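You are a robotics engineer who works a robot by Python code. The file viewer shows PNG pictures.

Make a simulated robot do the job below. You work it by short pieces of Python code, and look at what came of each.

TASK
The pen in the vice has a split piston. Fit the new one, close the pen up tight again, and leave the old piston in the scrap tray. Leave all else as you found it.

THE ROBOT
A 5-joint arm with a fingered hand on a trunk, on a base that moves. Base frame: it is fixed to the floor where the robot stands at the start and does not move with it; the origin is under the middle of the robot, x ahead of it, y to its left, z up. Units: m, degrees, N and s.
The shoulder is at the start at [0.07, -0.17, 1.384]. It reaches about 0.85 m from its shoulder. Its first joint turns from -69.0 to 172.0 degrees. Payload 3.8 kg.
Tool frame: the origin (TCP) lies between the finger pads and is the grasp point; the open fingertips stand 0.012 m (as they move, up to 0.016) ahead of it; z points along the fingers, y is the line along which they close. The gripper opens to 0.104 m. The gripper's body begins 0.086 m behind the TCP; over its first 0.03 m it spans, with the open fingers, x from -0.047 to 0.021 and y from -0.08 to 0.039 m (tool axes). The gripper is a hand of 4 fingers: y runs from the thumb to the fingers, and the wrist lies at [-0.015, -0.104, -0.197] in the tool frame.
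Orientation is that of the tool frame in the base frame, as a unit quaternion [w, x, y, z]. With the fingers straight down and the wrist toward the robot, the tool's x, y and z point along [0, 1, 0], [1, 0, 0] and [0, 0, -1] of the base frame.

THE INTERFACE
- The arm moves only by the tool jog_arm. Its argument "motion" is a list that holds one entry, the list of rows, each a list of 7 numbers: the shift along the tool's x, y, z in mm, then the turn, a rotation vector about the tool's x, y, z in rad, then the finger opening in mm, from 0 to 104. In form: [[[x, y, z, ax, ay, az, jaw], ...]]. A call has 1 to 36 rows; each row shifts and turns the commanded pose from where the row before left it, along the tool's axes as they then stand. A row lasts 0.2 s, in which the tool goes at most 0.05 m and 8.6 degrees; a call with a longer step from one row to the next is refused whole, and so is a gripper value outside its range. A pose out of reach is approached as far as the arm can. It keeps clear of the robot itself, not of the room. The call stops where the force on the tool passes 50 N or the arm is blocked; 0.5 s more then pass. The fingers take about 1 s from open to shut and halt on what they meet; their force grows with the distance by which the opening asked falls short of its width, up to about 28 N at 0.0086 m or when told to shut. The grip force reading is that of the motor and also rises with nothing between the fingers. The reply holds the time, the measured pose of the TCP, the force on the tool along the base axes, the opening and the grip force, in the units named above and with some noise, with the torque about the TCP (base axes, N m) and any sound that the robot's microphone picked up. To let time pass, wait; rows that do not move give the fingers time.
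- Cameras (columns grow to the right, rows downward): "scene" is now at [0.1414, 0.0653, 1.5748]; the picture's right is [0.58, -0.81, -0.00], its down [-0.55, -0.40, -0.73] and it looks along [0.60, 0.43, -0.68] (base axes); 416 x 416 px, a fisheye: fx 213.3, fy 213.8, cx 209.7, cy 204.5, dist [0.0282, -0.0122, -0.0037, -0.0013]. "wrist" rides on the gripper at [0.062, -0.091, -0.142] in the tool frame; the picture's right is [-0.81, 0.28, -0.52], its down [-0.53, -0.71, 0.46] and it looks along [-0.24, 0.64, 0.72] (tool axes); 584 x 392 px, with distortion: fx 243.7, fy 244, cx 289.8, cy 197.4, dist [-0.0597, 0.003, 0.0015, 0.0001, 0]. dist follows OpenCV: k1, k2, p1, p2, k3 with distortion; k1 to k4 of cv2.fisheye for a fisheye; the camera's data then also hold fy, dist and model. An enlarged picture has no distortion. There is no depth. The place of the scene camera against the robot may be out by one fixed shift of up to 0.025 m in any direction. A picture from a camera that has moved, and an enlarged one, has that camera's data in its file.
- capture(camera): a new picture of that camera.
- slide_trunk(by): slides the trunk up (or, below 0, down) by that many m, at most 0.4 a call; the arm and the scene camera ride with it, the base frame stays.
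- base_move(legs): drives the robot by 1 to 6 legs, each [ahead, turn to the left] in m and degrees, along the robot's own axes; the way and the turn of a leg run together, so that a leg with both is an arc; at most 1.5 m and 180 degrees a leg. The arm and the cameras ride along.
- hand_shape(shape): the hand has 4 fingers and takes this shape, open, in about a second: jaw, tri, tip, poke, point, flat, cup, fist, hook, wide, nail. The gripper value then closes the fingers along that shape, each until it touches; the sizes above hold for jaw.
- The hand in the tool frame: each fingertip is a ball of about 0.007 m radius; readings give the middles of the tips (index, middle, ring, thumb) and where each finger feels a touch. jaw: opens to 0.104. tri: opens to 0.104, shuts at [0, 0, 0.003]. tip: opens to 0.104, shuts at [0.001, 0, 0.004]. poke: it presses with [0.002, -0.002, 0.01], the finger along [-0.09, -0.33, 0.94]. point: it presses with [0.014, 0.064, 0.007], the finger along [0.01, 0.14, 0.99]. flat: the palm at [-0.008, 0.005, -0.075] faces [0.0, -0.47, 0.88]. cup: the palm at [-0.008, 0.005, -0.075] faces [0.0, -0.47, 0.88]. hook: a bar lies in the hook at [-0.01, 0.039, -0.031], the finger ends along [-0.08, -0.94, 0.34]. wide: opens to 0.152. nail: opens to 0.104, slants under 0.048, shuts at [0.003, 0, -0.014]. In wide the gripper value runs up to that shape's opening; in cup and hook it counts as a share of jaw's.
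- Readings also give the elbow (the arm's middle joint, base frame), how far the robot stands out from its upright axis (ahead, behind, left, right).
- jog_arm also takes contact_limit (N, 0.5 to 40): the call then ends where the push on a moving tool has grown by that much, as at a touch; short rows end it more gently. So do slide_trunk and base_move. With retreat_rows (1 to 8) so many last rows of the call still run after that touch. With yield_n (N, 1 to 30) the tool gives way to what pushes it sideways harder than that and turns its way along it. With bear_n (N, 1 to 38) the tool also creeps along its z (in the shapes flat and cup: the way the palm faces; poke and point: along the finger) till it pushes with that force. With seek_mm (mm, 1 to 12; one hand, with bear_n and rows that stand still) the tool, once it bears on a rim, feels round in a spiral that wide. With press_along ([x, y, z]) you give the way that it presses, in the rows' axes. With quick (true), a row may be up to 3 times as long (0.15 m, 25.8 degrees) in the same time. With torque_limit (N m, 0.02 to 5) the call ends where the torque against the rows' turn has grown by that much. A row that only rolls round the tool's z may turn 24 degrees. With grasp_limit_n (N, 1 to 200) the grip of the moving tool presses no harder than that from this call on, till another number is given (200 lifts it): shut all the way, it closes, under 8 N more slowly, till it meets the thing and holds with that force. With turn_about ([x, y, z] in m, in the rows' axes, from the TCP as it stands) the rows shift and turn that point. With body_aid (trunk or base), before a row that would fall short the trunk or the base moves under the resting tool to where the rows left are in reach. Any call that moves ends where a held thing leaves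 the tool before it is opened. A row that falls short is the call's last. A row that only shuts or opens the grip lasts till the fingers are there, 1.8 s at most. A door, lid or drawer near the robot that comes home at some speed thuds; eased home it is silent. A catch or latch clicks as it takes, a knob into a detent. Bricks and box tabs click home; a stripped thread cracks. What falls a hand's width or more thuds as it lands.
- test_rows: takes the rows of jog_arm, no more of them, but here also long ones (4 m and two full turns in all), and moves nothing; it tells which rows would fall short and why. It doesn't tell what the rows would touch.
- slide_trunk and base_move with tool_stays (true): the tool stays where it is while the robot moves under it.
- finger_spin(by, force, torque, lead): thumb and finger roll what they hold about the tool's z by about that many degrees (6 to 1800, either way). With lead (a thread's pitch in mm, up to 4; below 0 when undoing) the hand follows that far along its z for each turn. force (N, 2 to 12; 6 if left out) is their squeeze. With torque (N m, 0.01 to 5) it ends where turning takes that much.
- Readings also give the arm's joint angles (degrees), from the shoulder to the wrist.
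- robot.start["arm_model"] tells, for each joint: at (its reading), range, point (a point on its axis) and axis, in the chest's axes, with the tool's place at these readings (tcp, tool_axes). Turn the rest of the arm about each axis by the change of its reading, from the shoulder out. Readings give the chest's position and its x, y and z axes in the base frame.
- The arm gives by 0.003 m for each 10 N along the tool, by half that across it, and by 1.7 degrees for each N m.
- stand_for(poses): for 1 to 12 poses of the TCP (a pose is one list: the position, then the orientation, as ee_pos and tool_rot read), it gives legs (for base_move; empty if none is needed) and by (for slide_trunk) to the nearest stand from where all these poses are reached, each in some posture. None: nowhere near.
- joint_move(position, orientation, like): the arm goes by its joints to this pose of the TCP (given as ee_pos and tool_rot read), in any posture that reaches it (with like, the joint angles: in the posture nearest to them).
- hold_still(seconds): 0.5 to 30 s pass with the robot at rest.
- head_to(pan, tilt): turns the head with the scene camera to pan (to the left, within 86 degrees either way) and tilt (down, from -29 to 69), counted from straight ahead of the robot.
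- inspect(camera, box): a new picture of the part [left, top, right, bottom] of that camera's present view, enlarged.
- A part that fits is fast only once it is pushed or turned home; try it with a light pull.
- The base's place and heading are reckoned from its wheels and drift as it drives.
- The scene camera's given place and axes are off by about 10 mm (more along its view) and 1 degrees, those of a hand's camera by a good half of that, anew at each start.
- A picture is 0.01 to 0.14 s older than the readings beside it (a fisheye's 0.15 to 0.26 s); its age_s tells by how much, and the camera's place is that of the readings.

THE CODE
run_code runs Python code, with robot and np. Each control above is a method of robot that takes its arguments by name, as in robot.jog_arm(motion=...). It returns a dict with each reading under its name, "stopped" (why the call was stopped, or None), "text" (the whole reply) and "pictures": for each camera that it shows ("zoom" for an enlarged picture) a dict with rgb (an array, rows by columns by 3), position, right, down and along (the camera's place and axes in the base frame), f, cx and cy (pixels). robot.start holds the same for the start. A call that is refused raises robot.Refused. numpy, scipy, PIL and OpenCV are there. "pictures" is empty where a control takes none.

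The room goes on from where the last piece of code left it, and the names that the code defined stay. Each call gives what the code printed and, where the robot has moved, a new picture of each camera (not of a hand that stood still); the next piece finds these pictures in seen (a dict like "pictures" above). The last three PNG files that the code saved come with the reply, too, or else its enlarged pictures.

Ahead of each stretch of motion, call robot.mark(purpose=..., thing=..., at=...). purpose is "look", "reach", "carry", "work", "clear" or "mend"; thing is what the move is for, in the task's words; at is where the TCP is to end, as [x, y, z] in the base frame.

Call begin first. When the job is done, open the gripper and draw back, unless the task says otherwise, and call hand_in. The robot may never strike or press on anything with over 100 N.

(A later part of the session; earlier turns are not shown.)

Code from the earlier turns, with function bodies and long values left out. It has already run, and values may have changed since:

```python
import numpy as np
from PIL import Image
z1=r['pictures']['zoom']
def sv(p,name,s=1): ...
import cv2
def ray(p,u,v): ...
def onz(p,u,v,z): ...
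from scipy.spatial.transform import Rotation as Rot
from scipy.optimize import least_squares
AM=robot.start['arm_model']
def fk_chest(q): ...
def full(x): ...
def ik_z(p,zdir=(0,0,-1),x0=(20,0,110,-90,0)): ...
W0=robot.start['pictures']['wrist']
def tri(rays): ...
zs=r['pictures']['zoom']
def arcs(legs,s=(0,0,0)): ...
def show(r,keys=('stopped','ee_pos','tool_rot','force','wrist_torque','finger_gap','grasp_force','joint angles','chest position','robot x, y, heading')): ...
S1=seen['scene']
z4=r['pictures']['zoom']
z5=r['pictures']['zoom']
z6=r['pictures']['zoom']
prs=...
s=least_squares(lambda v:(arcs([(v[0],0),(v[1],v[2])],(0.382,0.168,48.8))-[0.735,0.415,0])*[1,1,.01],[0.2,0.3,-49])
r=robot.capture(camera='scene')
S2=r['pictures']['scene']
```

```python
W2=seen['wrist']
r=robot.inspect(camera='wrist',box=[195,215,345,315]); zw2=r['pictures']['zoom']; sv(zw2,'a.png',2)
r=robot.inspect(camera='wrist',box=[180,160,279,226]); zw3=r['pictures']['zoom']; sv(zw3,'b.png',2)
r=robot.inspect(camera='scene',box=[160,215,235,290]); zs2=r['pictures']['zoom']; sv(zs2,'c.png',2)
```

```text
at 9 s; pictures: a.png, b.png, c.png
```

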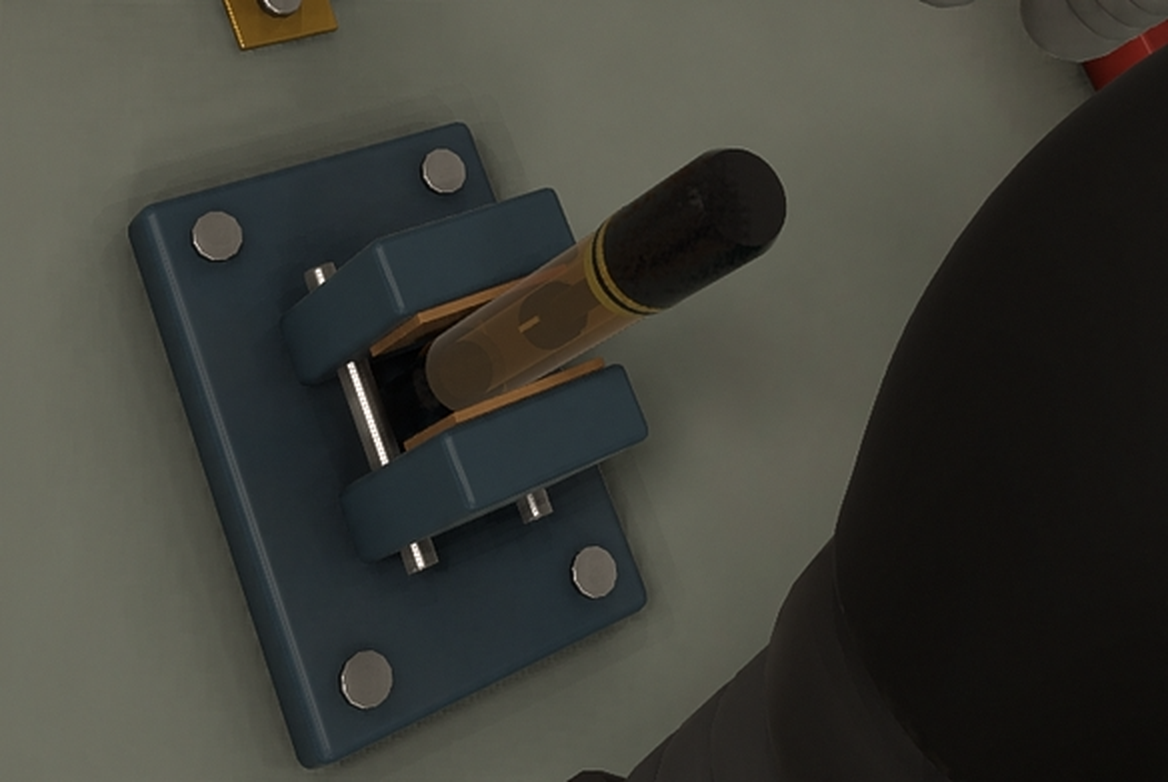

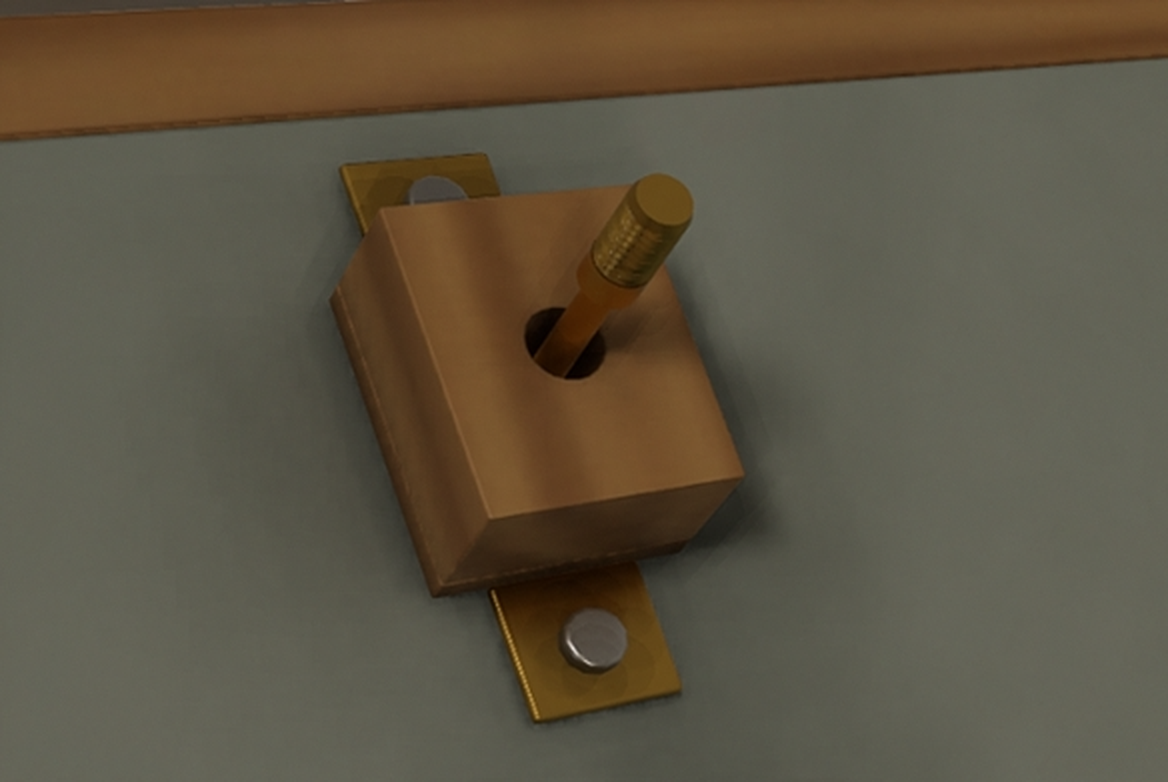

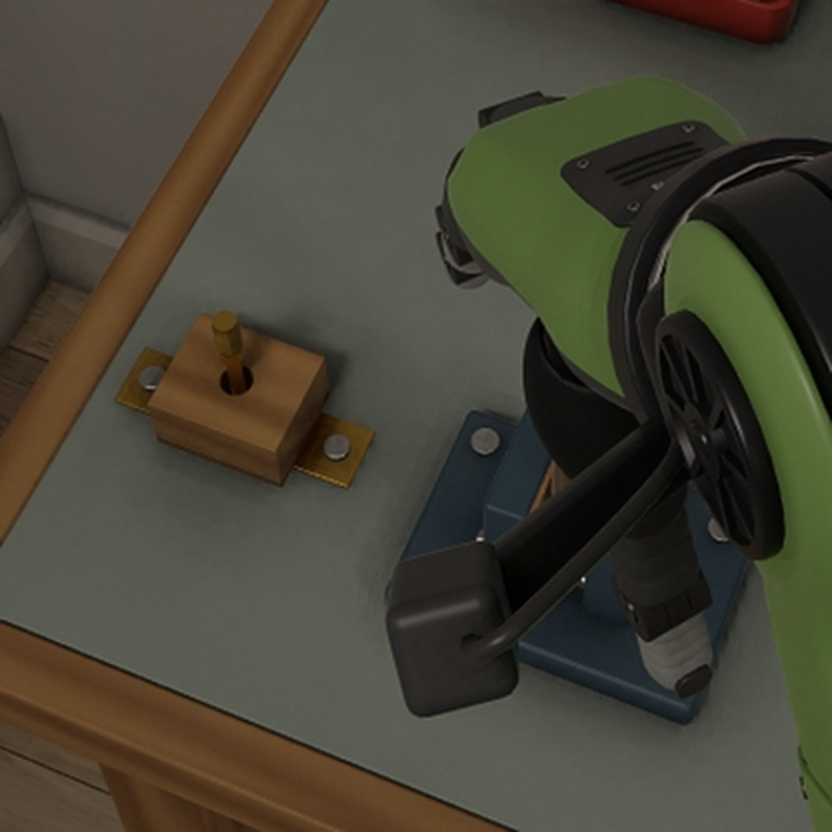

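```python
def R2(p,u,v,s=2): return ray(p,u/s,v/s)
obs={'pentop':[(z1,498,245),(z4,546,246),(zw2,745,198)],
'newtop':[(z1,308,241),(z4,262,151),(zw3,664,199),(zs2,225,321)],
'hole':[(z1,285,326),(z4,236,244),(zw3,565,343),(zs2,236,380)],
'bbolt':[(z1,311,424),(z4,281,371),(zw3,596,638),(zs2,337,446)],
'bolt1':[(z1,290,482),(z4,273,486),(zw2,218,236)],
'bolt2':[(z1,393,620),(z4,432,700),(zw2,367,679)],
'bolt3':[(z1,523,601),(z4,586,652),(zw2,595,571)],
'bolt4':[(zw2,444,171),(zs2,484,440)]}
for n,o in obs.items():
    print(n,tri([R2(*a) for a in o]), tri([R2(*a) for a in o[-2:]]))
for z in (0.82,0.83,0.84,0.85,0.86):
    B=[onz(zw2,u/2,v/2,z) for u,v in[(218,236),(367,679),(595,571),(444,171)]]
    c=np.mean(B,0)
    o,d=R2(zw2,745,198)
    t=((c[:2]-o[:2])@d[:2])/(d[:2]@d[:2]); 
    print(z,c.round(4),[round(np.linalg.norm(B[i]-B[(i+1)%4]),4) for i in range(4)],(o+t*d).round(4))
print({k:v for k,v in zw2.items() if k!='rgb'})
```

```text
pentop (array([1.16703757, 0.24573545, 1.00712316]), [0.0078, 0.0038, 0.0093]) (array([1.16149438, 0.24618911, 1.01859202]), [0.0053, 0.0053])
newtop (array([1.27574982, 0.33123978, 0.91959247]), [0.0087, 0.0056, 0.0178, 0.0065]) (array([1.31846539, 0.3218233 , 0.86365952]), [0.0105, 0.0105])
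hole (array([1.27740039, 0.33133628, 0.87870424]), [0.0088, 0.0057, 0.0183, 0.0064]) (array([1.33502535, 0.3207159 , 0.794272  ]), [0.0107, 0.0107])
bbolt (array([1.25190572, 0.30486269, 0.85669463]), [0.0091, 0.0053, 0.0174, 0.006]) (array([1.26700502, 0.2962702 , 0.83601328]), [0.0109, 0.0109])
bolt1 (array([1.18688973, 0.29155173, 0.87226992]), [0.0097, 0.0061, 0.0151]) (array([1.1856254 , 0.28800787, 0.87942133]), [0.0104, 0.0104])
bolt2 (array([1.13029876, 0.2300875 , 0.86964163]), [0.0092, 0.0047, 0.0134]) (array([1.13059252, 0.22734897, 0.87528573]), [0.0088, 0.0088])
bolt3 (array([1.16383463, 0.19578862, 0.87384487]), [0.0082, 0.0041, 0.0118]) (array([1.16301812, 0.19436804, 0.88078013]), [0.0077, 0.0077])
bolt4 (array([1.12201525, 0.29456563, 1.0769327 ]), [0.0058, 0.0058]) (array([1.12201525, 0.29456563, 1.0769327 ]), [0.0058, 0.0058])
0.82 [1.2038 0.2159 0.82  ] [np.float64(0.0959), np.float64(0.0571), np.float64(0.096), np.float64(0.0569)] [1.2038 0.216  0.9602]
0.83 [1.1997 0.2187 0.83  ] [np.float64(0.0934), np.float64(0.0556), np.float64(0.0935), np.float64(0.0554)] [1.1997 0.2188 0.9666]
0.84 [1.1956 0.2214 0.84  ] [np.float64(0.0909), np.float64(0.0541), np.float64(0.091), np.float64(0.0539)] [1.1956 0.2216 0.9729]
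0.85 [1.1914 0.2242 0.85  ] [np.float64(0.0884), np.float64(0.0527), np.float64(0.0885), np.float64(0.0525)] [1.1915 0.2243 0.9793]
0.86 [1.1873 0.227  0.86  ] [np.float64(0.0859), np.float64(0.0512), np.float64(0.086), np.float64(0.051)] [1.1874 0.2271 0.9857]
{'position': array([1.0457, 0.323 , 1.2053]), 'right': array([ 0.2703, -0.8079,  0.5237]), 'down': array([-0.7157, -0.5324, -0.4519]), 'along': array([ 0.6439, -0.2526, -0.7222]), 'f': 929.9, 'cx': 369.9, 'cy': -66.8, 'age_s': 0.032}
at 9 s; pictures: none, as the robot has not moved
```

```python
def q2R(q): return Rot.from_quat([q[1],q[2],q[3],q[0]]).as_matrix()
def R2q(R):
    x,y,z,w=Rot.from_matrix(R).as_quat(); return [w,x,y,z]
def state(n=12,verbose=False):
    rs=[robot.capture(camera='wrist') for _ in range(n)]
    P=np.array([r['ee_pos'] for r in rs]); Rm=Rot.from_matrix([q2R(r['tool_rot']) for r in rs]).mean().as_matrix()
    C=np.array([r['chest position'] for r in rs]); 
    cp=np.array([r['pictures']['wrist']['position'] for r in rs])
    cR=Rot.from_matrix([np.array([r['pictures']['wrist'][k] for k in('right','down','along')]).T for r in rs]).mean().as_matrix()
    st=dict(p=P.mean(0),R=Rm,chest=C.mean(0),CA=np.mean([r['chest axes'] for r in rs],0).T,q=np.mean([r['joint angles'] for r in rs],0),cp=cp.mean(0),cR=cR,
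            F=np.mean([r['force'] for r in rs],0),gap=np.mean([r['finger_gap'] for r in rs]),tips=np.mean([r['fingertips'] for r in rs],0),clock=rs[-1]['clock'],img=rs[-1]['pictures']['wrist'])
    if verbose: print(P.std(0),cp.std(0),C.std(0),[r['clock'] for r in rs][::5])
    return st
st2=state(20,True)
np.set_printoptions(suppress=True,precision=4,linewidth=160)
for k in st2:
    if k!='img': print(k,st2[k])
P,R=fk_chest(st2['q']); print(st2['chest']+st2['CA']@P, st2['R'].T@(st2['cp']-st2['p']), st2['R'].T@st2['cR'])
print(robot.test_rows(motion=[[[-30,55,30,0,0,0,50]]])['text'])
```

```text
Traceback (most recent call last):
  File "code12", line 15, in <module>
    st2=state(20,True)
  File "code12", line 7, in state
    P=np.array([r['ee_pos'] for r in rs]); Rm=Rot.from_matrix([q2R(r['tool_rot']) for r in rs]).mean().as_matrix()
                ~^^^^^^^^^^
KeyError: 'ee_pos'
at 9 s; pictures: none, as the robot has not moved
```

```python
np.set_printoptions(suppress=True,precision=4,linewidth=160)
for i in range(4):
    r=robot.capture(camera='wrist'); print({k:v for k,v in r.items() if k!='pictures'}, {k:v for k,v in r['pictures']['wrist'].items() if k!='rgb'})
r=robot.test_rows(motion=[[[-30,55,30,0,0,0,50]]]); print(r)
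print({k:v for k,v in W2.items() if k!='rgb'})
print({k:v for k,v in W0.items() if k!='rgb'})
print([m for m in dir(robot) if not m.startswith('_')])
```

```text
{'stopped': None, 'text': 'taken', 'taken': ''} {'position': array([1.0457, 0.323 , 1.2053]), 'right': array([ 0.2703, -0.8079,  0.5237]), 'down': array([-0.7157, -0.5324, -0.4519]), 'along': array([ 0.6439, -0.2526, -0.7222]), 'f': 243.7, 'cx': 289.8, 'cy': 197.4, 'fy': 244.0, 'dist': array([-0.0597,  0.003 ,  0.0015,  0.0001,  0.    ]), 'model': 'radial', 'age_s': 0.032}
{'stopped': None, 'text': 'taken', 'taken': ''} {'position': array([1.0457, 0.323 , 1.2053]), 'right': array([ 0.2703, -0.8079,  0.5237]), 'down': array([-0.7157, -0.5324, -0.4519]), 'along': array([ 0.6439, -0.2526, -0.7222]), 'f': 243.7, 'cx': 289.8, 'cy': 197.4, 'fy': 244.0, 'dist': array([-0.0597,  0.003 ,  0.0015,  0.0001,  0.    ]), 'model': 'radial', 'age_s': 0.032}
{'stopped': None, 'text': 'taken', 'taken': ''} {'position': array([1.0457, 0.323 , 1.2053]), 'right': array([ 0.2703, -0.8079,  0.5237]), 'down': array([-0.7157, -0.5324, -0.4519]), 'along': array([ 0.6439, -0.2526, -0.7222]), 'f': 243.7, 'cx': 289.8, 'cy': 197.4, 'fy': 244.0, 'dist': array([-0.0597,  0.003 ,  0.0015,  0.0001,  0.    ]), 'model': 'radial', 'age_s': 0.032}
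{'stopped': None, 'text': 'taken', 'taken': ''} {'position': array([1.0457, 0.323 , 1.2053]), 'right': array([ 0.2703, -0.8079,  0.5237]), 'down': array([-0.7157, -0.5324, -0.4519]), 'along': array([ 0.6439, -0.2526, -0.7222]), 'f': 243.7, 'cx': 289.8, 'cy': 197.4, 'fy': 244.0, 'dist': array([-0.0597,  0.003 ,  0.0015,  0.0001,  0.    ]), 'model': 'radial', 'age_s': 0.032}
{'stopped': None, 'text': "would fall short: row 1 (row 1: the arm can't take that pose from this posture; short by 0.059 m and 0.0 degrees; no clear posture reaches the last pose from here; it does with the tool turned by [0.0, -30.0, 0.0] degrees about the base axes; with body_aid the robot looks for a place from which the rows are in reach)\nfingertips at the last pose, as now bent (base frame): [[1.248, 0.236, 1.032], [1.249, 0.219, 1.031], [1.249, 0.202, 1.035], [1.131, 0.23, 1.033]]", 'would fall short': "row 1 (row 1: the arm can't take that pose from this posture; short by 0.059 m and 0.0 degrees; no clear posture reaches the last pose from here; it does with the tool turned by [0.0, -30.0, 0.0] degrees about the base axes; with body_aid the robot looks for a place from which the rows are in reach)", 'fingertips at the last pose, as now bent (base frame)': [[1.248, 0.236, 1.032], [1.249, 0.219, 1.031], [1.249, 0.202, 1.035], [1.131, 0.23, 1.033]], 'pictures': {}}
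{'position': array([1.0457, 0.323 , 1.2053]), 'right': array([ 0.2703, -0.8079,  0.5237]), 'down': array([-0.7157, -0.5324, -0.4519]), 'along': array([ 0.6439, -0.2526, -0.7222]), 'f': 243.7, 'cx': 289.8, 'cy': 197.4, 'fy': 244.0, 'dist': array([-0.0597,  0.003 ,  0.0015,  0.0001,  0.    ]), 'model': 'radial', 'age_s': 0.032}
{'position': array([ 0.3131, -0.0942,  1.2043]), 'right': array([ 0.2703, -0.8079,  0.5237]), 'down': array([-0.7157, -0.5325, -0.452 ]), 'along': array([ 0.644 , -0.2526, -0.7222]), 'f': 243.7, 'cx': 289.8, 'cy': 197.4, 'fy': 244.0, 'dist': array([-0.0597,  0.003 ,  0.0015,  0.0001,  0.    ]), 'model': 'radial', 'age_s': 0.05}
['Refused', 'start']
at 9 s; pictures: scene, wrist
```

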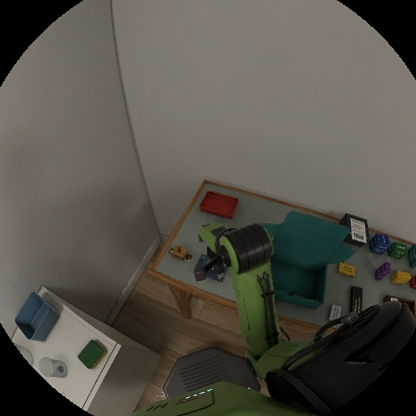

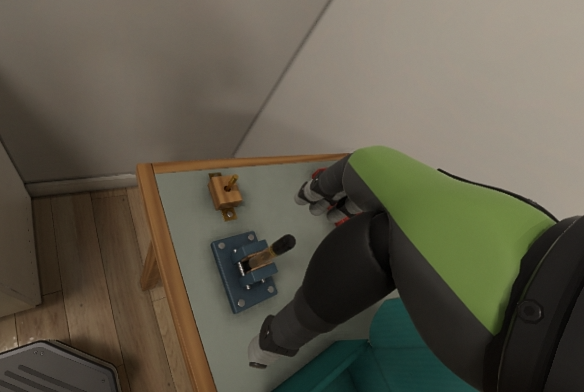

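```python
CH=np.array([0.7326,0.4175,1.384])
LOG=[]
def pose_at(p,zdir=(0,0,-1)):
    q,e,R=ik_z(np.array(p)-CH,zdir)
    if e>0.5: print('IK residual',round(e,1),np.round(p,3),q.round(0))
    return R
CUR=dict(p=CH+np.array(AM['tcp']),R=fk_chest(AM['at'])[1],g=104)
def mkrows(pts,gaps=None,zdirs=None,step=0.025,cur=None,ease=True):
    """rows through the waypoints, on poses that the 5-joint arm can take"""
    cur=cur or CUR
    P=[np.array(cur['p'])]+[np.array(p,float) for p in pts]
    G=[cur['g']]+list(gaps if gaps is not None else [cur['g']]*len(pts))
    Z=[cur['R'][:,2]]+[np.array(z,float) for z in (zdirs if zdirs is not None else [(0,0,-1)]*len(pts))]
    steps=step if isinstance(step,(list,tuple)) else [step]*len(pts)
    rows=[];p0=P[0];R0=cur['R']
    for i in range(len(pts)):
        ang=Rot.from_matrix(R0.T@pose_at(P[i+1],Z[i+1]/np.linalg.norm(Z[i+1]))).magnitude()
        n=max(1,int(np.ceil(np.linalg.norm(P[i+1]-P[i])/steps[i]-1e-6)),int(np.ceil(ang/np.radians(6.5))))
        for k in range(1,n+1):
            s=k/n; p=P[i]*(1-s)+P[i+1]*s; z=Z[i]*(1-s)+Z[i+1]*s; z/=np.linalg.norm(z)
            R=pose_at(p,z)
            rows.append([*(R0.T@(p-p0)*1000).round(3),*Rot.from_matrix(R0.T@R).as_rotvec().round(5),round(G[i]*(1-s)+G[i+1]*s,1)])
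            p0,R0=p,R
    return [[float(v) for v in r] for r in rows],dict(p=p0,R=R0,g=G[-1])
def rep(r):
    R=q2R(r['tool_rot']); LOG.append(r)
    print('stop:',r['stopped'],'| p',np.array(r['ee_pos']),'cmd',CUR['p'],'| z',R[:,2].round(3),'yaw',round(np.degrees(np.arctan2(R[1,1],R[0,1])),1),'cmd',round(np.degrees(np.arctan2(CUR['R'][1,1],CUR['R'][0,1])),1),'| F',r['force'],'T',r['wrist_torque'],'gap',r['finger_gap'],'grip',r['grasp_force'],'chest',r['chest position'])
    known={'stopped','clock','ee_pos','tool_rot','force','wrist_torque','finger_gap','grasp_force','shape','joint angles','elbow','trunk travel left (down, up)','robot x, y, heading','stands out','chest position','chest axes','head pan, tilt','text','pictures'}
    print('   ',{k:v for k,v in r.items() if k not in known}, r['joint angles'])
def go(pts,gaps=None,zdirs=None,step=0.025,hold=0,**kw):
    rows,end=mkrows(pts,gaps,zdirs,step)
    rows+= [[0,0,0,0,0,0,end['g']]]*hold
    r=robot.jog_arm(motion=[rows],**kw)
    CUR.update(end)
    if r['stopped']: CUR.update(p=np.array(r['ee_pos']),R=q2R(r['tool_rot']))
    rep(r); return r
rows,end=mkrows([(1.195,0.222,1.035)],[50]); print(np.array(rows)); print(robot.test_rows(motion=[rows])['text'])
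```

```text
[[-9.267  15.272   7.372   0.0001  0.0019  0.0477 90.5   ]
 [-8.542  15.697   7.354   0.0002  0.0019  0.0443 77.    ]
 [-7.852  16.062   7.336   0.0002  0.0019  0.0412 63.5   ]
 [-7.197  16.374   7.318   0.0003  0.0019  0.0383 50.    ]]
every row is in reach
fingertips at the last pose, as now bent (base frame): [[1.254, 0.219, 1.032], [1.252, 0.202, 1.031], [1.249, 0.185, 1.035], [1.138, 0.233, 1.033]]
at 9 s; pictures: scene, wrist
```

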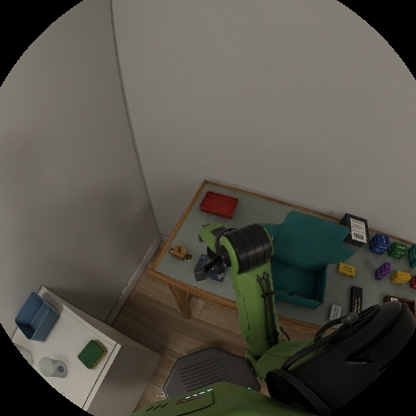

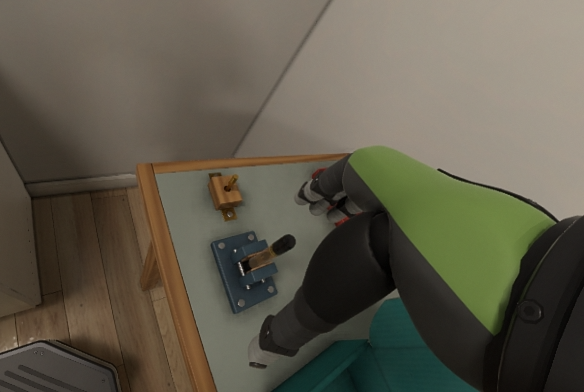

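```python
robot.mark(purpose='reach',thing="pen's end cap",at=[1.195,0.222,0.965])
r=robot.hand_shape(shape='tip'); rep(r)
r=go([(1.195,0.222,1.03)],[50])
W3=r['pictures']['wrist'] if 'wrist' in r['pictures'] else robot.capture(camera='wrist')['pictures']['wrist']
print({k:v for k,v in W3.items() if k!='rgb'})
```

```text
stop: None | p [1.1358 0.26   1.0653] cmd [1.1341 0.2596 1.0642] | z [-0.    -0.006 -1.   ] yaw -0.2 cmd -0.3 | F [-1.2, -0.1, -0.3] T [0.01, -0.01, 0.0] gap 0.1031 grip 0.2 chest [0.7345, 0.4175, 1.3836]
    {'fingertips': [[0.0018, 0.0574, 0.003], [-0.0087, -0.0041, -0.0467], [-0.0247, -0.007, -0.0515], [-0.0003, -0.0583, 0.0019]]} [2.0, 0.7, 0.0, 143.4, 0.0, -108.4, 0.4]
stop: None | p [1.1969 0.2239 1.0302] cmd [1.195 0.222 1.03 ] | z [-0.004  0.002 -1.   ] yaw -10.1 cmd -10.0 | F [-0.1, -0.4, 0.1] T [0.01, 0.01, -0.02] gap 0.0575 grip 0.1 chest [0.7343, 0.418, 1.3835]
    {'fingertips': [[-0.0002, 0.034, 0.0034], [-0.0087, -0.0025, -0.0471], [-0.025, -0.0067, -0.0545], [0.0004, -0.0366, 0.0034]], "joints allow a turn about the tool's z of": [0.0, 0.0]} [6.0, 6.9, 0.0, 128.4, 0.0, -98.3, 11.6]
{'position': array([1.1193, 0.2999, 1.1723]), 'right': array([ 0.1319, -0.8458,  0.517 ]), 'down': array([-0.7967, -0.4008, -0.4524]), 'along': array([ 0.5898, -0.3523, -0.7267]), 'f': 243.7, 'cx': 289.8, 'cy': 197.4, 'fy': 244.0, 'dist': array([-0.0597,  0.003 ,  0.0015,  0.0001,  0.    ]), 'model': 'radial', 'age_s': 0.037}
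at 11 s; pictures: scene, wrist
```

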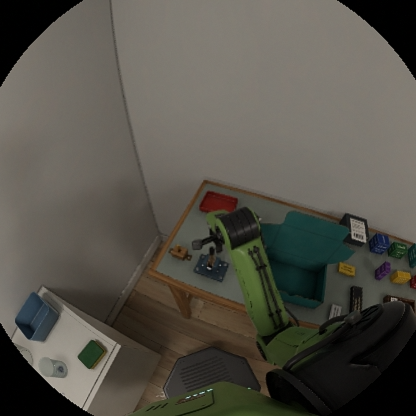

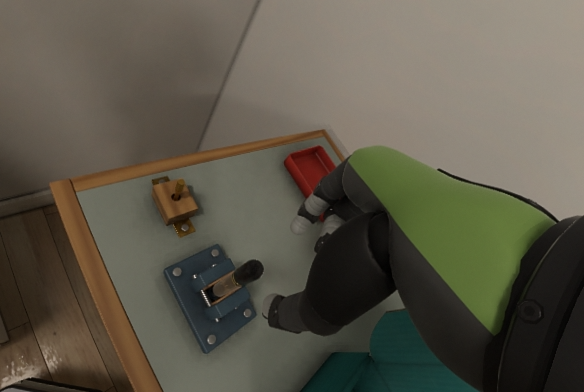

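```python
def zoom(cam,box,name,s=2):
    p=robot.inspect(camera=cam,box=box)['pictures']['zoom']; sv(p,name,s); return p
zw4=zoom('wrist',[140,215,350,356],'a.png')
zw5=zoom('wrist',[125,170,230,241],'b.png')
zs3=zoom('scene',[185,228,240,283],'c.png')
print({k:v for k,v in zw4.items() if k!='rgb'})
```

```text
{'position': array([1.1193, 0.2999, 1.1723]), 'right': array([ 0.1319, -0.8458,  0.517 ]), 'down': array([-0.7967, -0.4008, -0.4524]), 'along': array([ 0.5898, -0.3523, -0.7267]), 'f': 642.1, 'cx': 417.7, 'cy': -46.4, 'age_s': 0.037}
at 11 s; pictures: a.png, b.png, c.png
```

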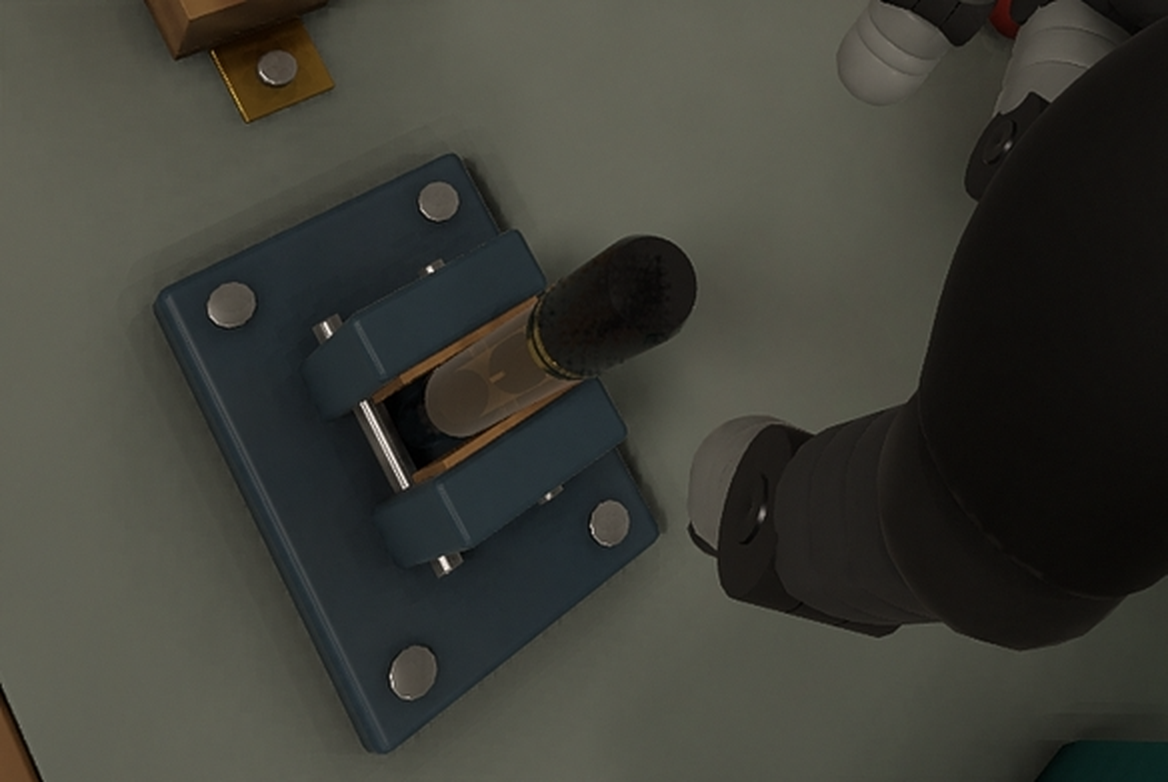

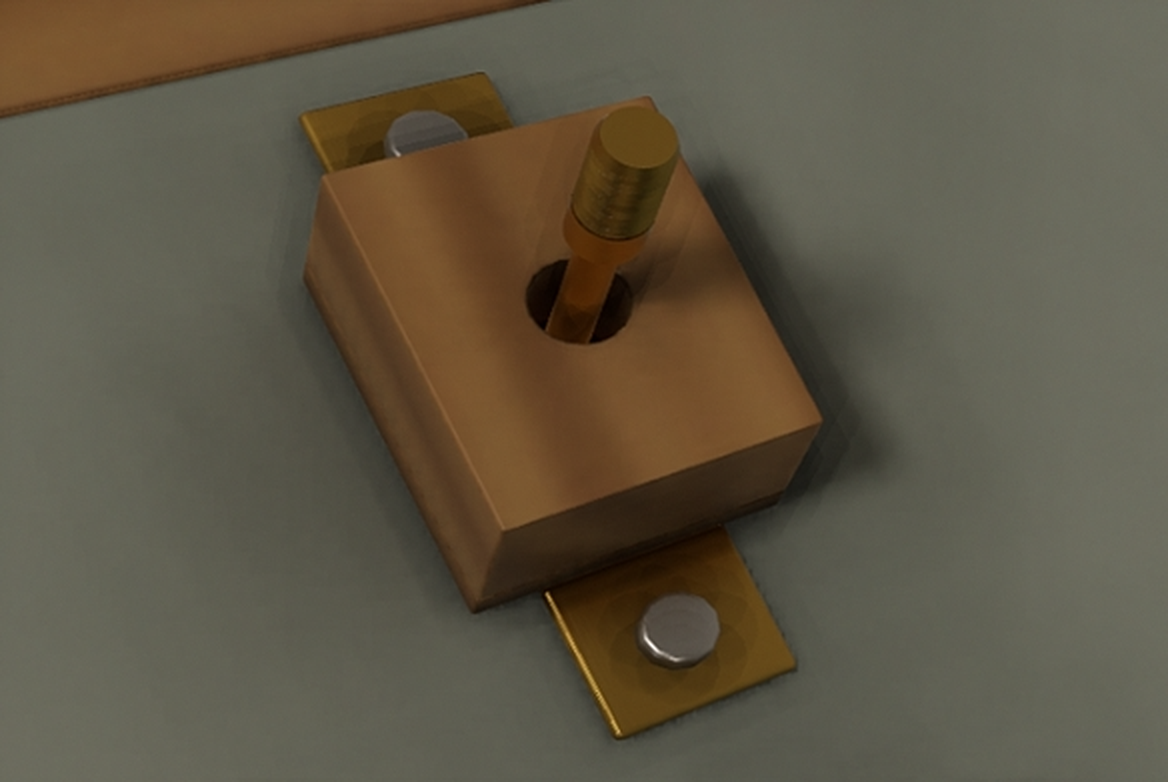

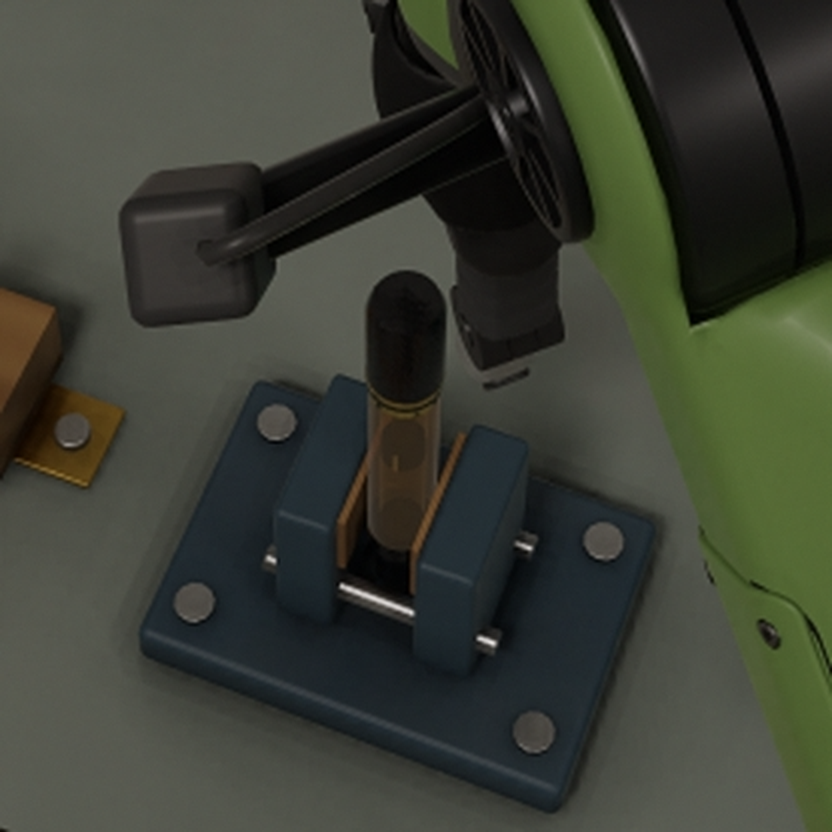

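```python
obs={'pentop':[(zw2,745,198),(zw4,654,282),(zs3,407,298)],
'newtop':[(zw3,664,199),(zw5,639,137),(zs2,225,321)],
'hole':[(zw3,565,343),(zw5,580,300),(zs2,236,380)],
'bbolt':[(zw3,596,638),(zw5,680,628),(zs3,73,430)],
'bolt1':[(zw2,218,236),(zw4,232,303),(zs3,194,602)],
'bolt2':[(zw2,367,679),(zw4,414,671),(zs3,534,732)],
'bolt3':[(zw2,595,571),(zw4,610,522),(zs3,604,540)],
'bolt4':[(zw2,444,171),(zw4,439,201),(zs3,276,422)]}
def proj(p,P):
    d=np.array(P)-p['position']; x=d@p['right'];y=d@p['down'];z=d@p['along']
    if 'dist' in p and p.get('model')=='radial':
        K=np.array([[p['f'],0,p['cx']],[0,p['fy'],p['cy']],[0,0,1]])
        return cv2.projectPoints(np.array([[x,y,z]]),np.zeros(3),np.zeros(3),K,np.array(p['dist']))[0].ravel()
    if p.get('model')=='fisheye':
        K=np.array([[p['f'],0,p['cx']],[0,p['fy'],p['cy']],[0,0,1]])
        return cv2.fisheye.distortPoints(np.array([[[x/z,y/z]]]),K,np.array(p['dist'])).ravel()
    return np.array([p['cx']+p['f']*x/z,p['cy']+p['f']*y/z])
for n,o in obs.items():
    P,e=tri([R2(*a) for a in o[:2]]); print(n,P,e,'scene px',proj(o[2][0],P)*2,o[2][1:])
r=LOG[-1]; R=q2R(r['tool_rot']); p=np.array(r['ee_pos'])
for t in r['fingertips']: print(proj(zw4,p+R@t)*2, proj(zs3,p+R@t)*2)
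print(R.T@(W3['position']-p))
```

```text
pentop [1.1864 0.2291 0.9872] [0.0012, 0.0012] scene px [485.1325 287.3226] (407, 298)
newtop [1.2767 0.314  0.9199] [0.0007, 0.0007] scene px [291.0038 309.1592] (225, 321)
hole [1.2777 0.3138 0.8808] [0.0008, 0.0008] scene px [300.7447 365.4972] (236, 380)
bbolt [1.2541 0.2883 0.8579] [0.0008, 0.0008] scene px [156.3151 407.8714] (73, 430)
bolt1 [1.1972 0.2772 0.865 ] [0.001, 0.001] scene px [274.0562 573.6575] (194, 602)
bolt2 [1.1384 0.2158 0.8628] [0.0009, 0.0009] scene px [601.7787 702.0123] (534, 732)
bolt3 [1.1746 0.1806 0.8631] [0.0009, 0.0009] scene px [669.0845 519.1046] (604, 540)
bolt4 [1.2326 0.2424 0.8659] [0.0009, 0.0009] scene px [352.3946 402.2368] (276, 422)
[891.9126 -26.3995] [457.7207  11.4465]
[1122.9488   69.033 ] [546.7853   1.5737]
[1278.9903  151.2906] [634.6245 -17.7252]
[743.0056 408.5128] [533.7557 291.4859]
[ 0.0614 -0.0903 -0.1416]
at 11 s; pictures: none, as the robot has not moved
```

```python
t=robot.test_rows(motion=[[[0,0,0,0,0,0,50]]]); print(t['text'])
zi=zoom('wrist',[260,190,358,256],'a.png')
zt=zoom('wrist',[230,275,328,341],'b.png')
zs4=zoom('scene',[198,228,233,263],'c.png')
for n,p in (('a.png',zi),('b.png',zt),('c.png',zs4)):
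    im=(np.clip((p['rgb']/255.)**0.6,0,1)*255).astype('uint8'); Image.fromarray(im).resize((im.shape[1]*2,im.shape[0]*2),Image.LANCZOS).save(n)
```

```text
every row is in reach
fingertips at the last pose, as now bent (base frame): [[1.224, 0.219, 1.026], [1.192, 0.215, 1.077], [1.185, 0.2, 1.086], [1.167, 0.228, 1.027]]
at 11 s; pictures: scene, wrist, a.png, b.png, c.png
```

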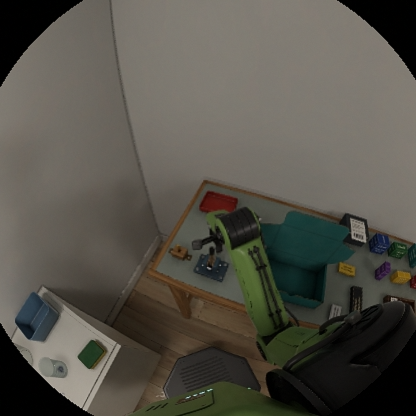

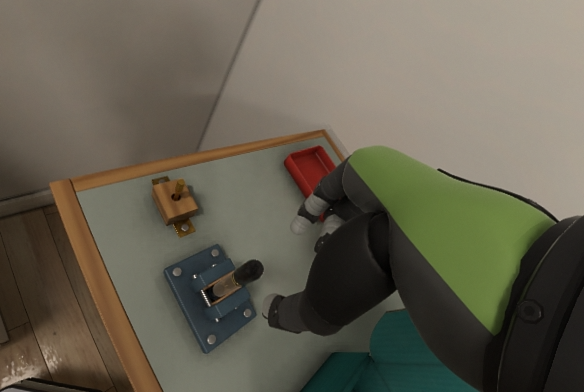

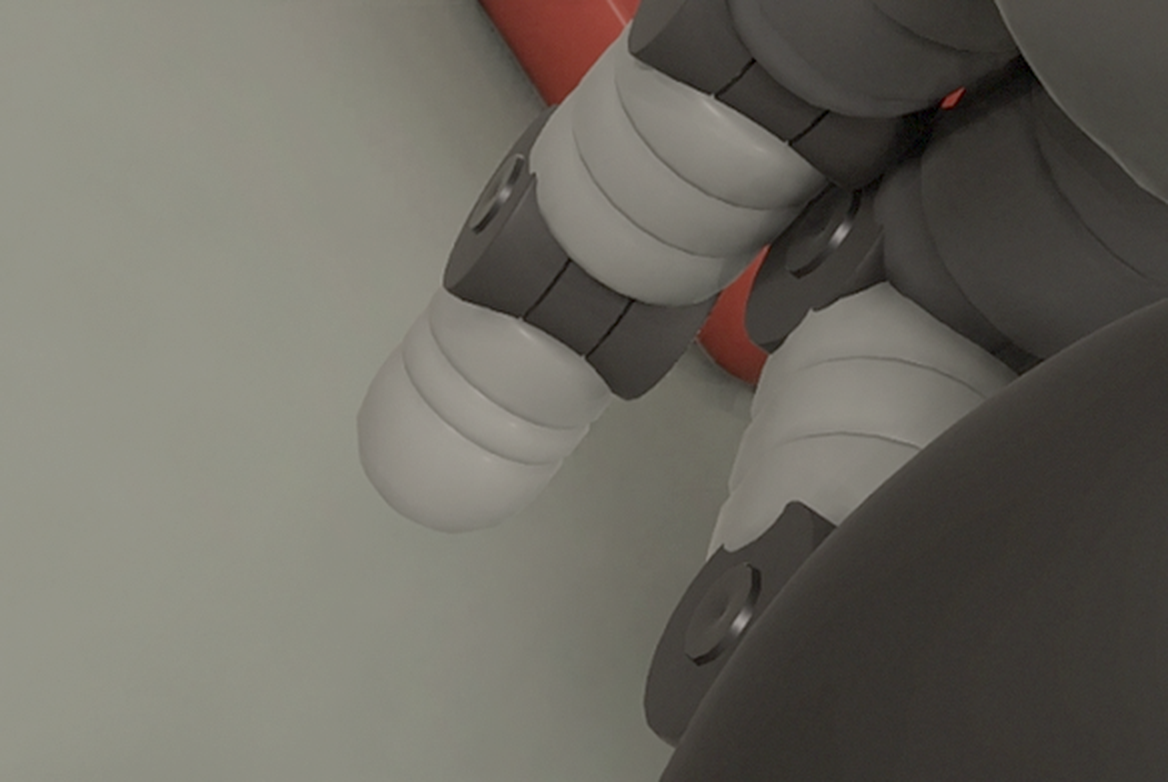

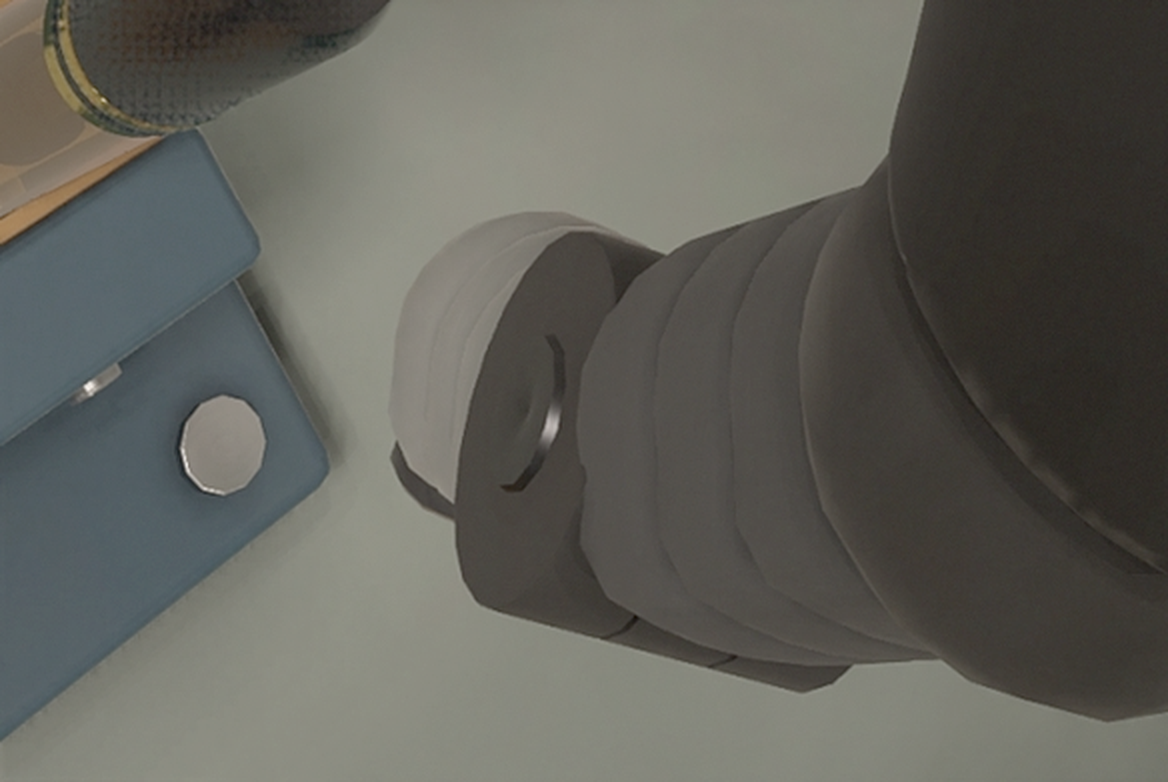

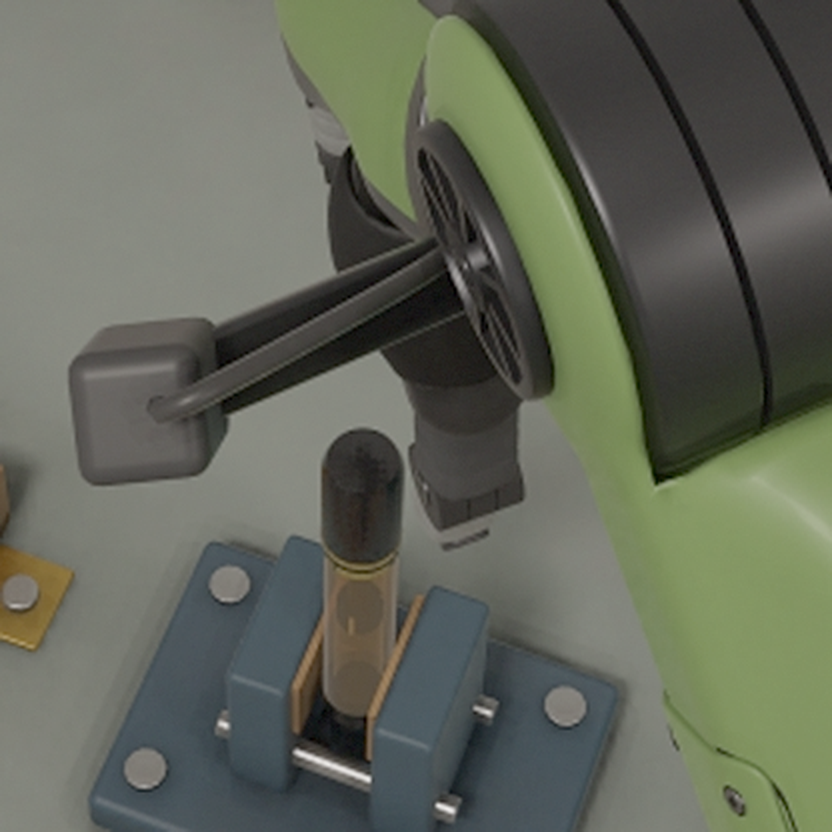

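```python
r=robot.hold_still(seconds=0.5); rep(r)
def zoomg(cam,box,name,s=2,g=0.65):
    p=robot.inspect(camera=cam,box=box)['pictures']['zoom']
    im=(np.clip((p['rgb']/255.)**g,0,1)*255).astype('uint8'); Image.fromarray(im).resize((int(im.shape[1]*s),int(im.shape[0]*s)),Image.LANCZOS).save(name); return p
zw6=zoomg('wrist',[190,205,380,333],'a.png')
print({k:v for k,v in zw6.items() if k!='rgb'})
R=q2R(r['tool_rot']); p=np.array(r['ee_pos'])
for t in r['fingertips']: print(p+R@t,proj(zw6,p+R@t)*2, proj(zs4,p+R@t)*2)
print(robot.test_rows(motion=[[[0,0,0,0,0,0,50]]])['text'])
```

```text
stop: None | p [1.197  0.2237 1.0303] cmd [1.195 0.222 1.03 ] | z [-0.003 -0.003 -1.   ] yaw -10.0 cmd -10.0 | F [1.0, 0.6, -0.6] T [0.02, 0.01, -0.02] gap 0.0486 grip 0.1 chest [0.7338, 0.4182, 1.3835]
    {'mean force': [0.26, 0.05, 0.22], 'fingertips': [[0.0002, 0.0321, 0.0034], [-0.0089, -0.0036, -0.0472], [-0.025, -0.0067, -0.0545], [0.0005, -0.0332, 0.0031]]} [6.0, 6.9, 0.0, 128.4, 0.0, -98.1, 11.6]
{'position': array([1.1193, 0.2997, 1.1723]), 'right': array([ 0.1317, -0.8454,  0.5176]), 'down': array([-0.7961, -0.4014, -0.453 ]), 'along': array([ 0.5907, -0.3524, -0.7259]), 'f': 725.5, 'cx': 306.9, 'cy': -22.6, 'age_s': 0.048}
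[1.2286 0.2183 1.0268] [671.3771  38.8742] [416.5317 168.7985]
[1.1921 0.2157 1.0775] [937.7454 147.054 ] [509.6256 155.6578]
[1.1862 0.2004 1.0849] [1113.6961  230.0318] [597.2815 131.5292]
[1.1644 0.2299 1.0273] [519.7196 490.833 ] [490.3275 433.5073]
every row is in reach
fingertips at the last pose, as now bent (base frame): [[1.228, 0.217, 1.026], [1.191, 0.215, 1.077], [1.185, 0.2, 1.085], [1.164, 0.229, 1.027]]
at 11 s; pictures: scene, wrist, a.png
```

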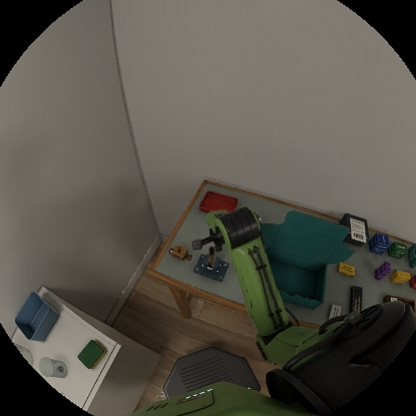

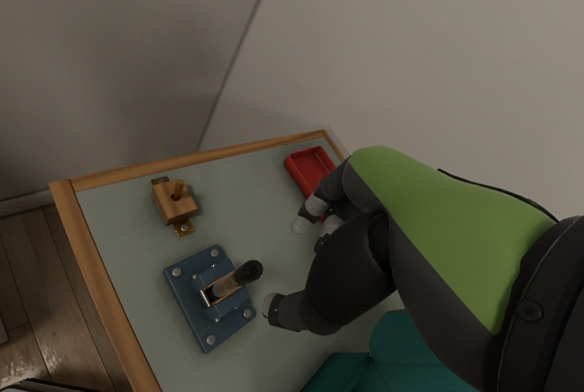

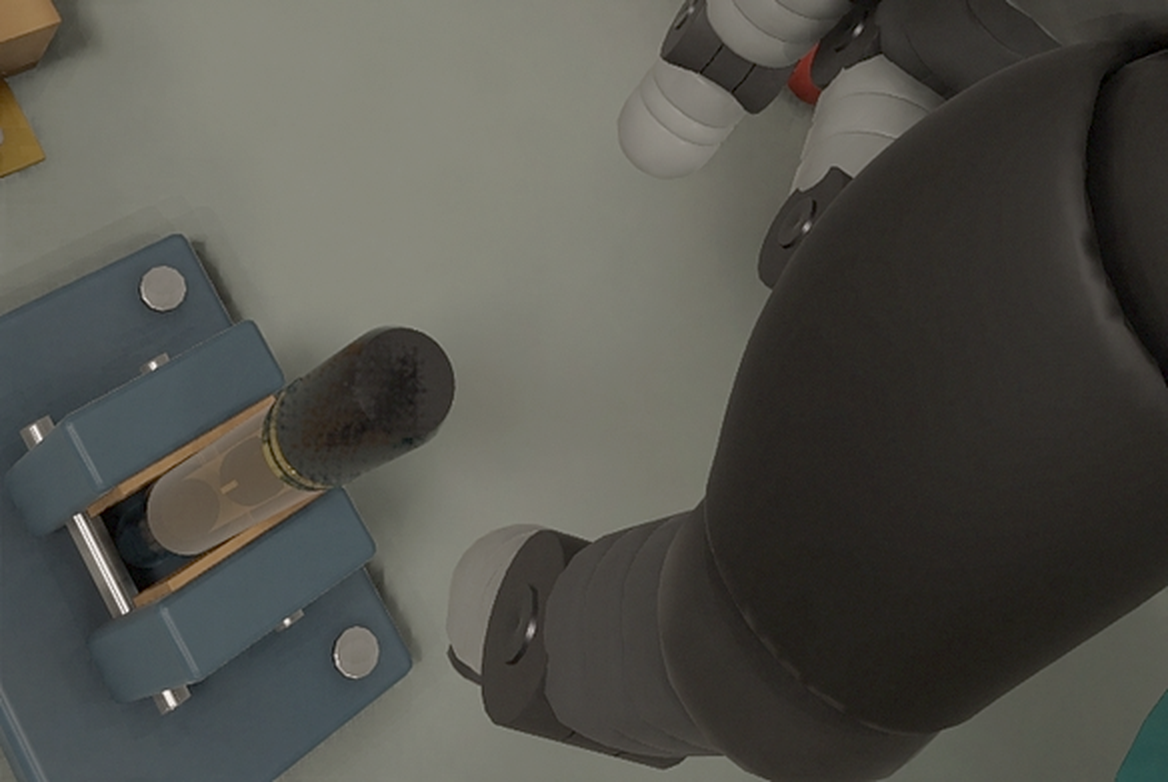

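```python
def crop(p,box,name,s=8,g=0.65):
    im=(np.clip((p['rgb']/255.)**g,0,1)*255).astype('uint8')
    im=Image.fromarray(im).crop(box); im=im.resize((im.width*s,im.height*s),Image.BICUBIC); im.save(name)
crop(W2,(280,170,380,240),'a.png',10)
crop(W2,(230,305,330,375),'b.png',10)
zw7=zoomg('wrist',[30,20,400,390],'c.png')
print(zw7['rgb'].shape)
```

```text
(391, 584, 3)
at 11 s; pictures: a.png, b.png, c.png
```

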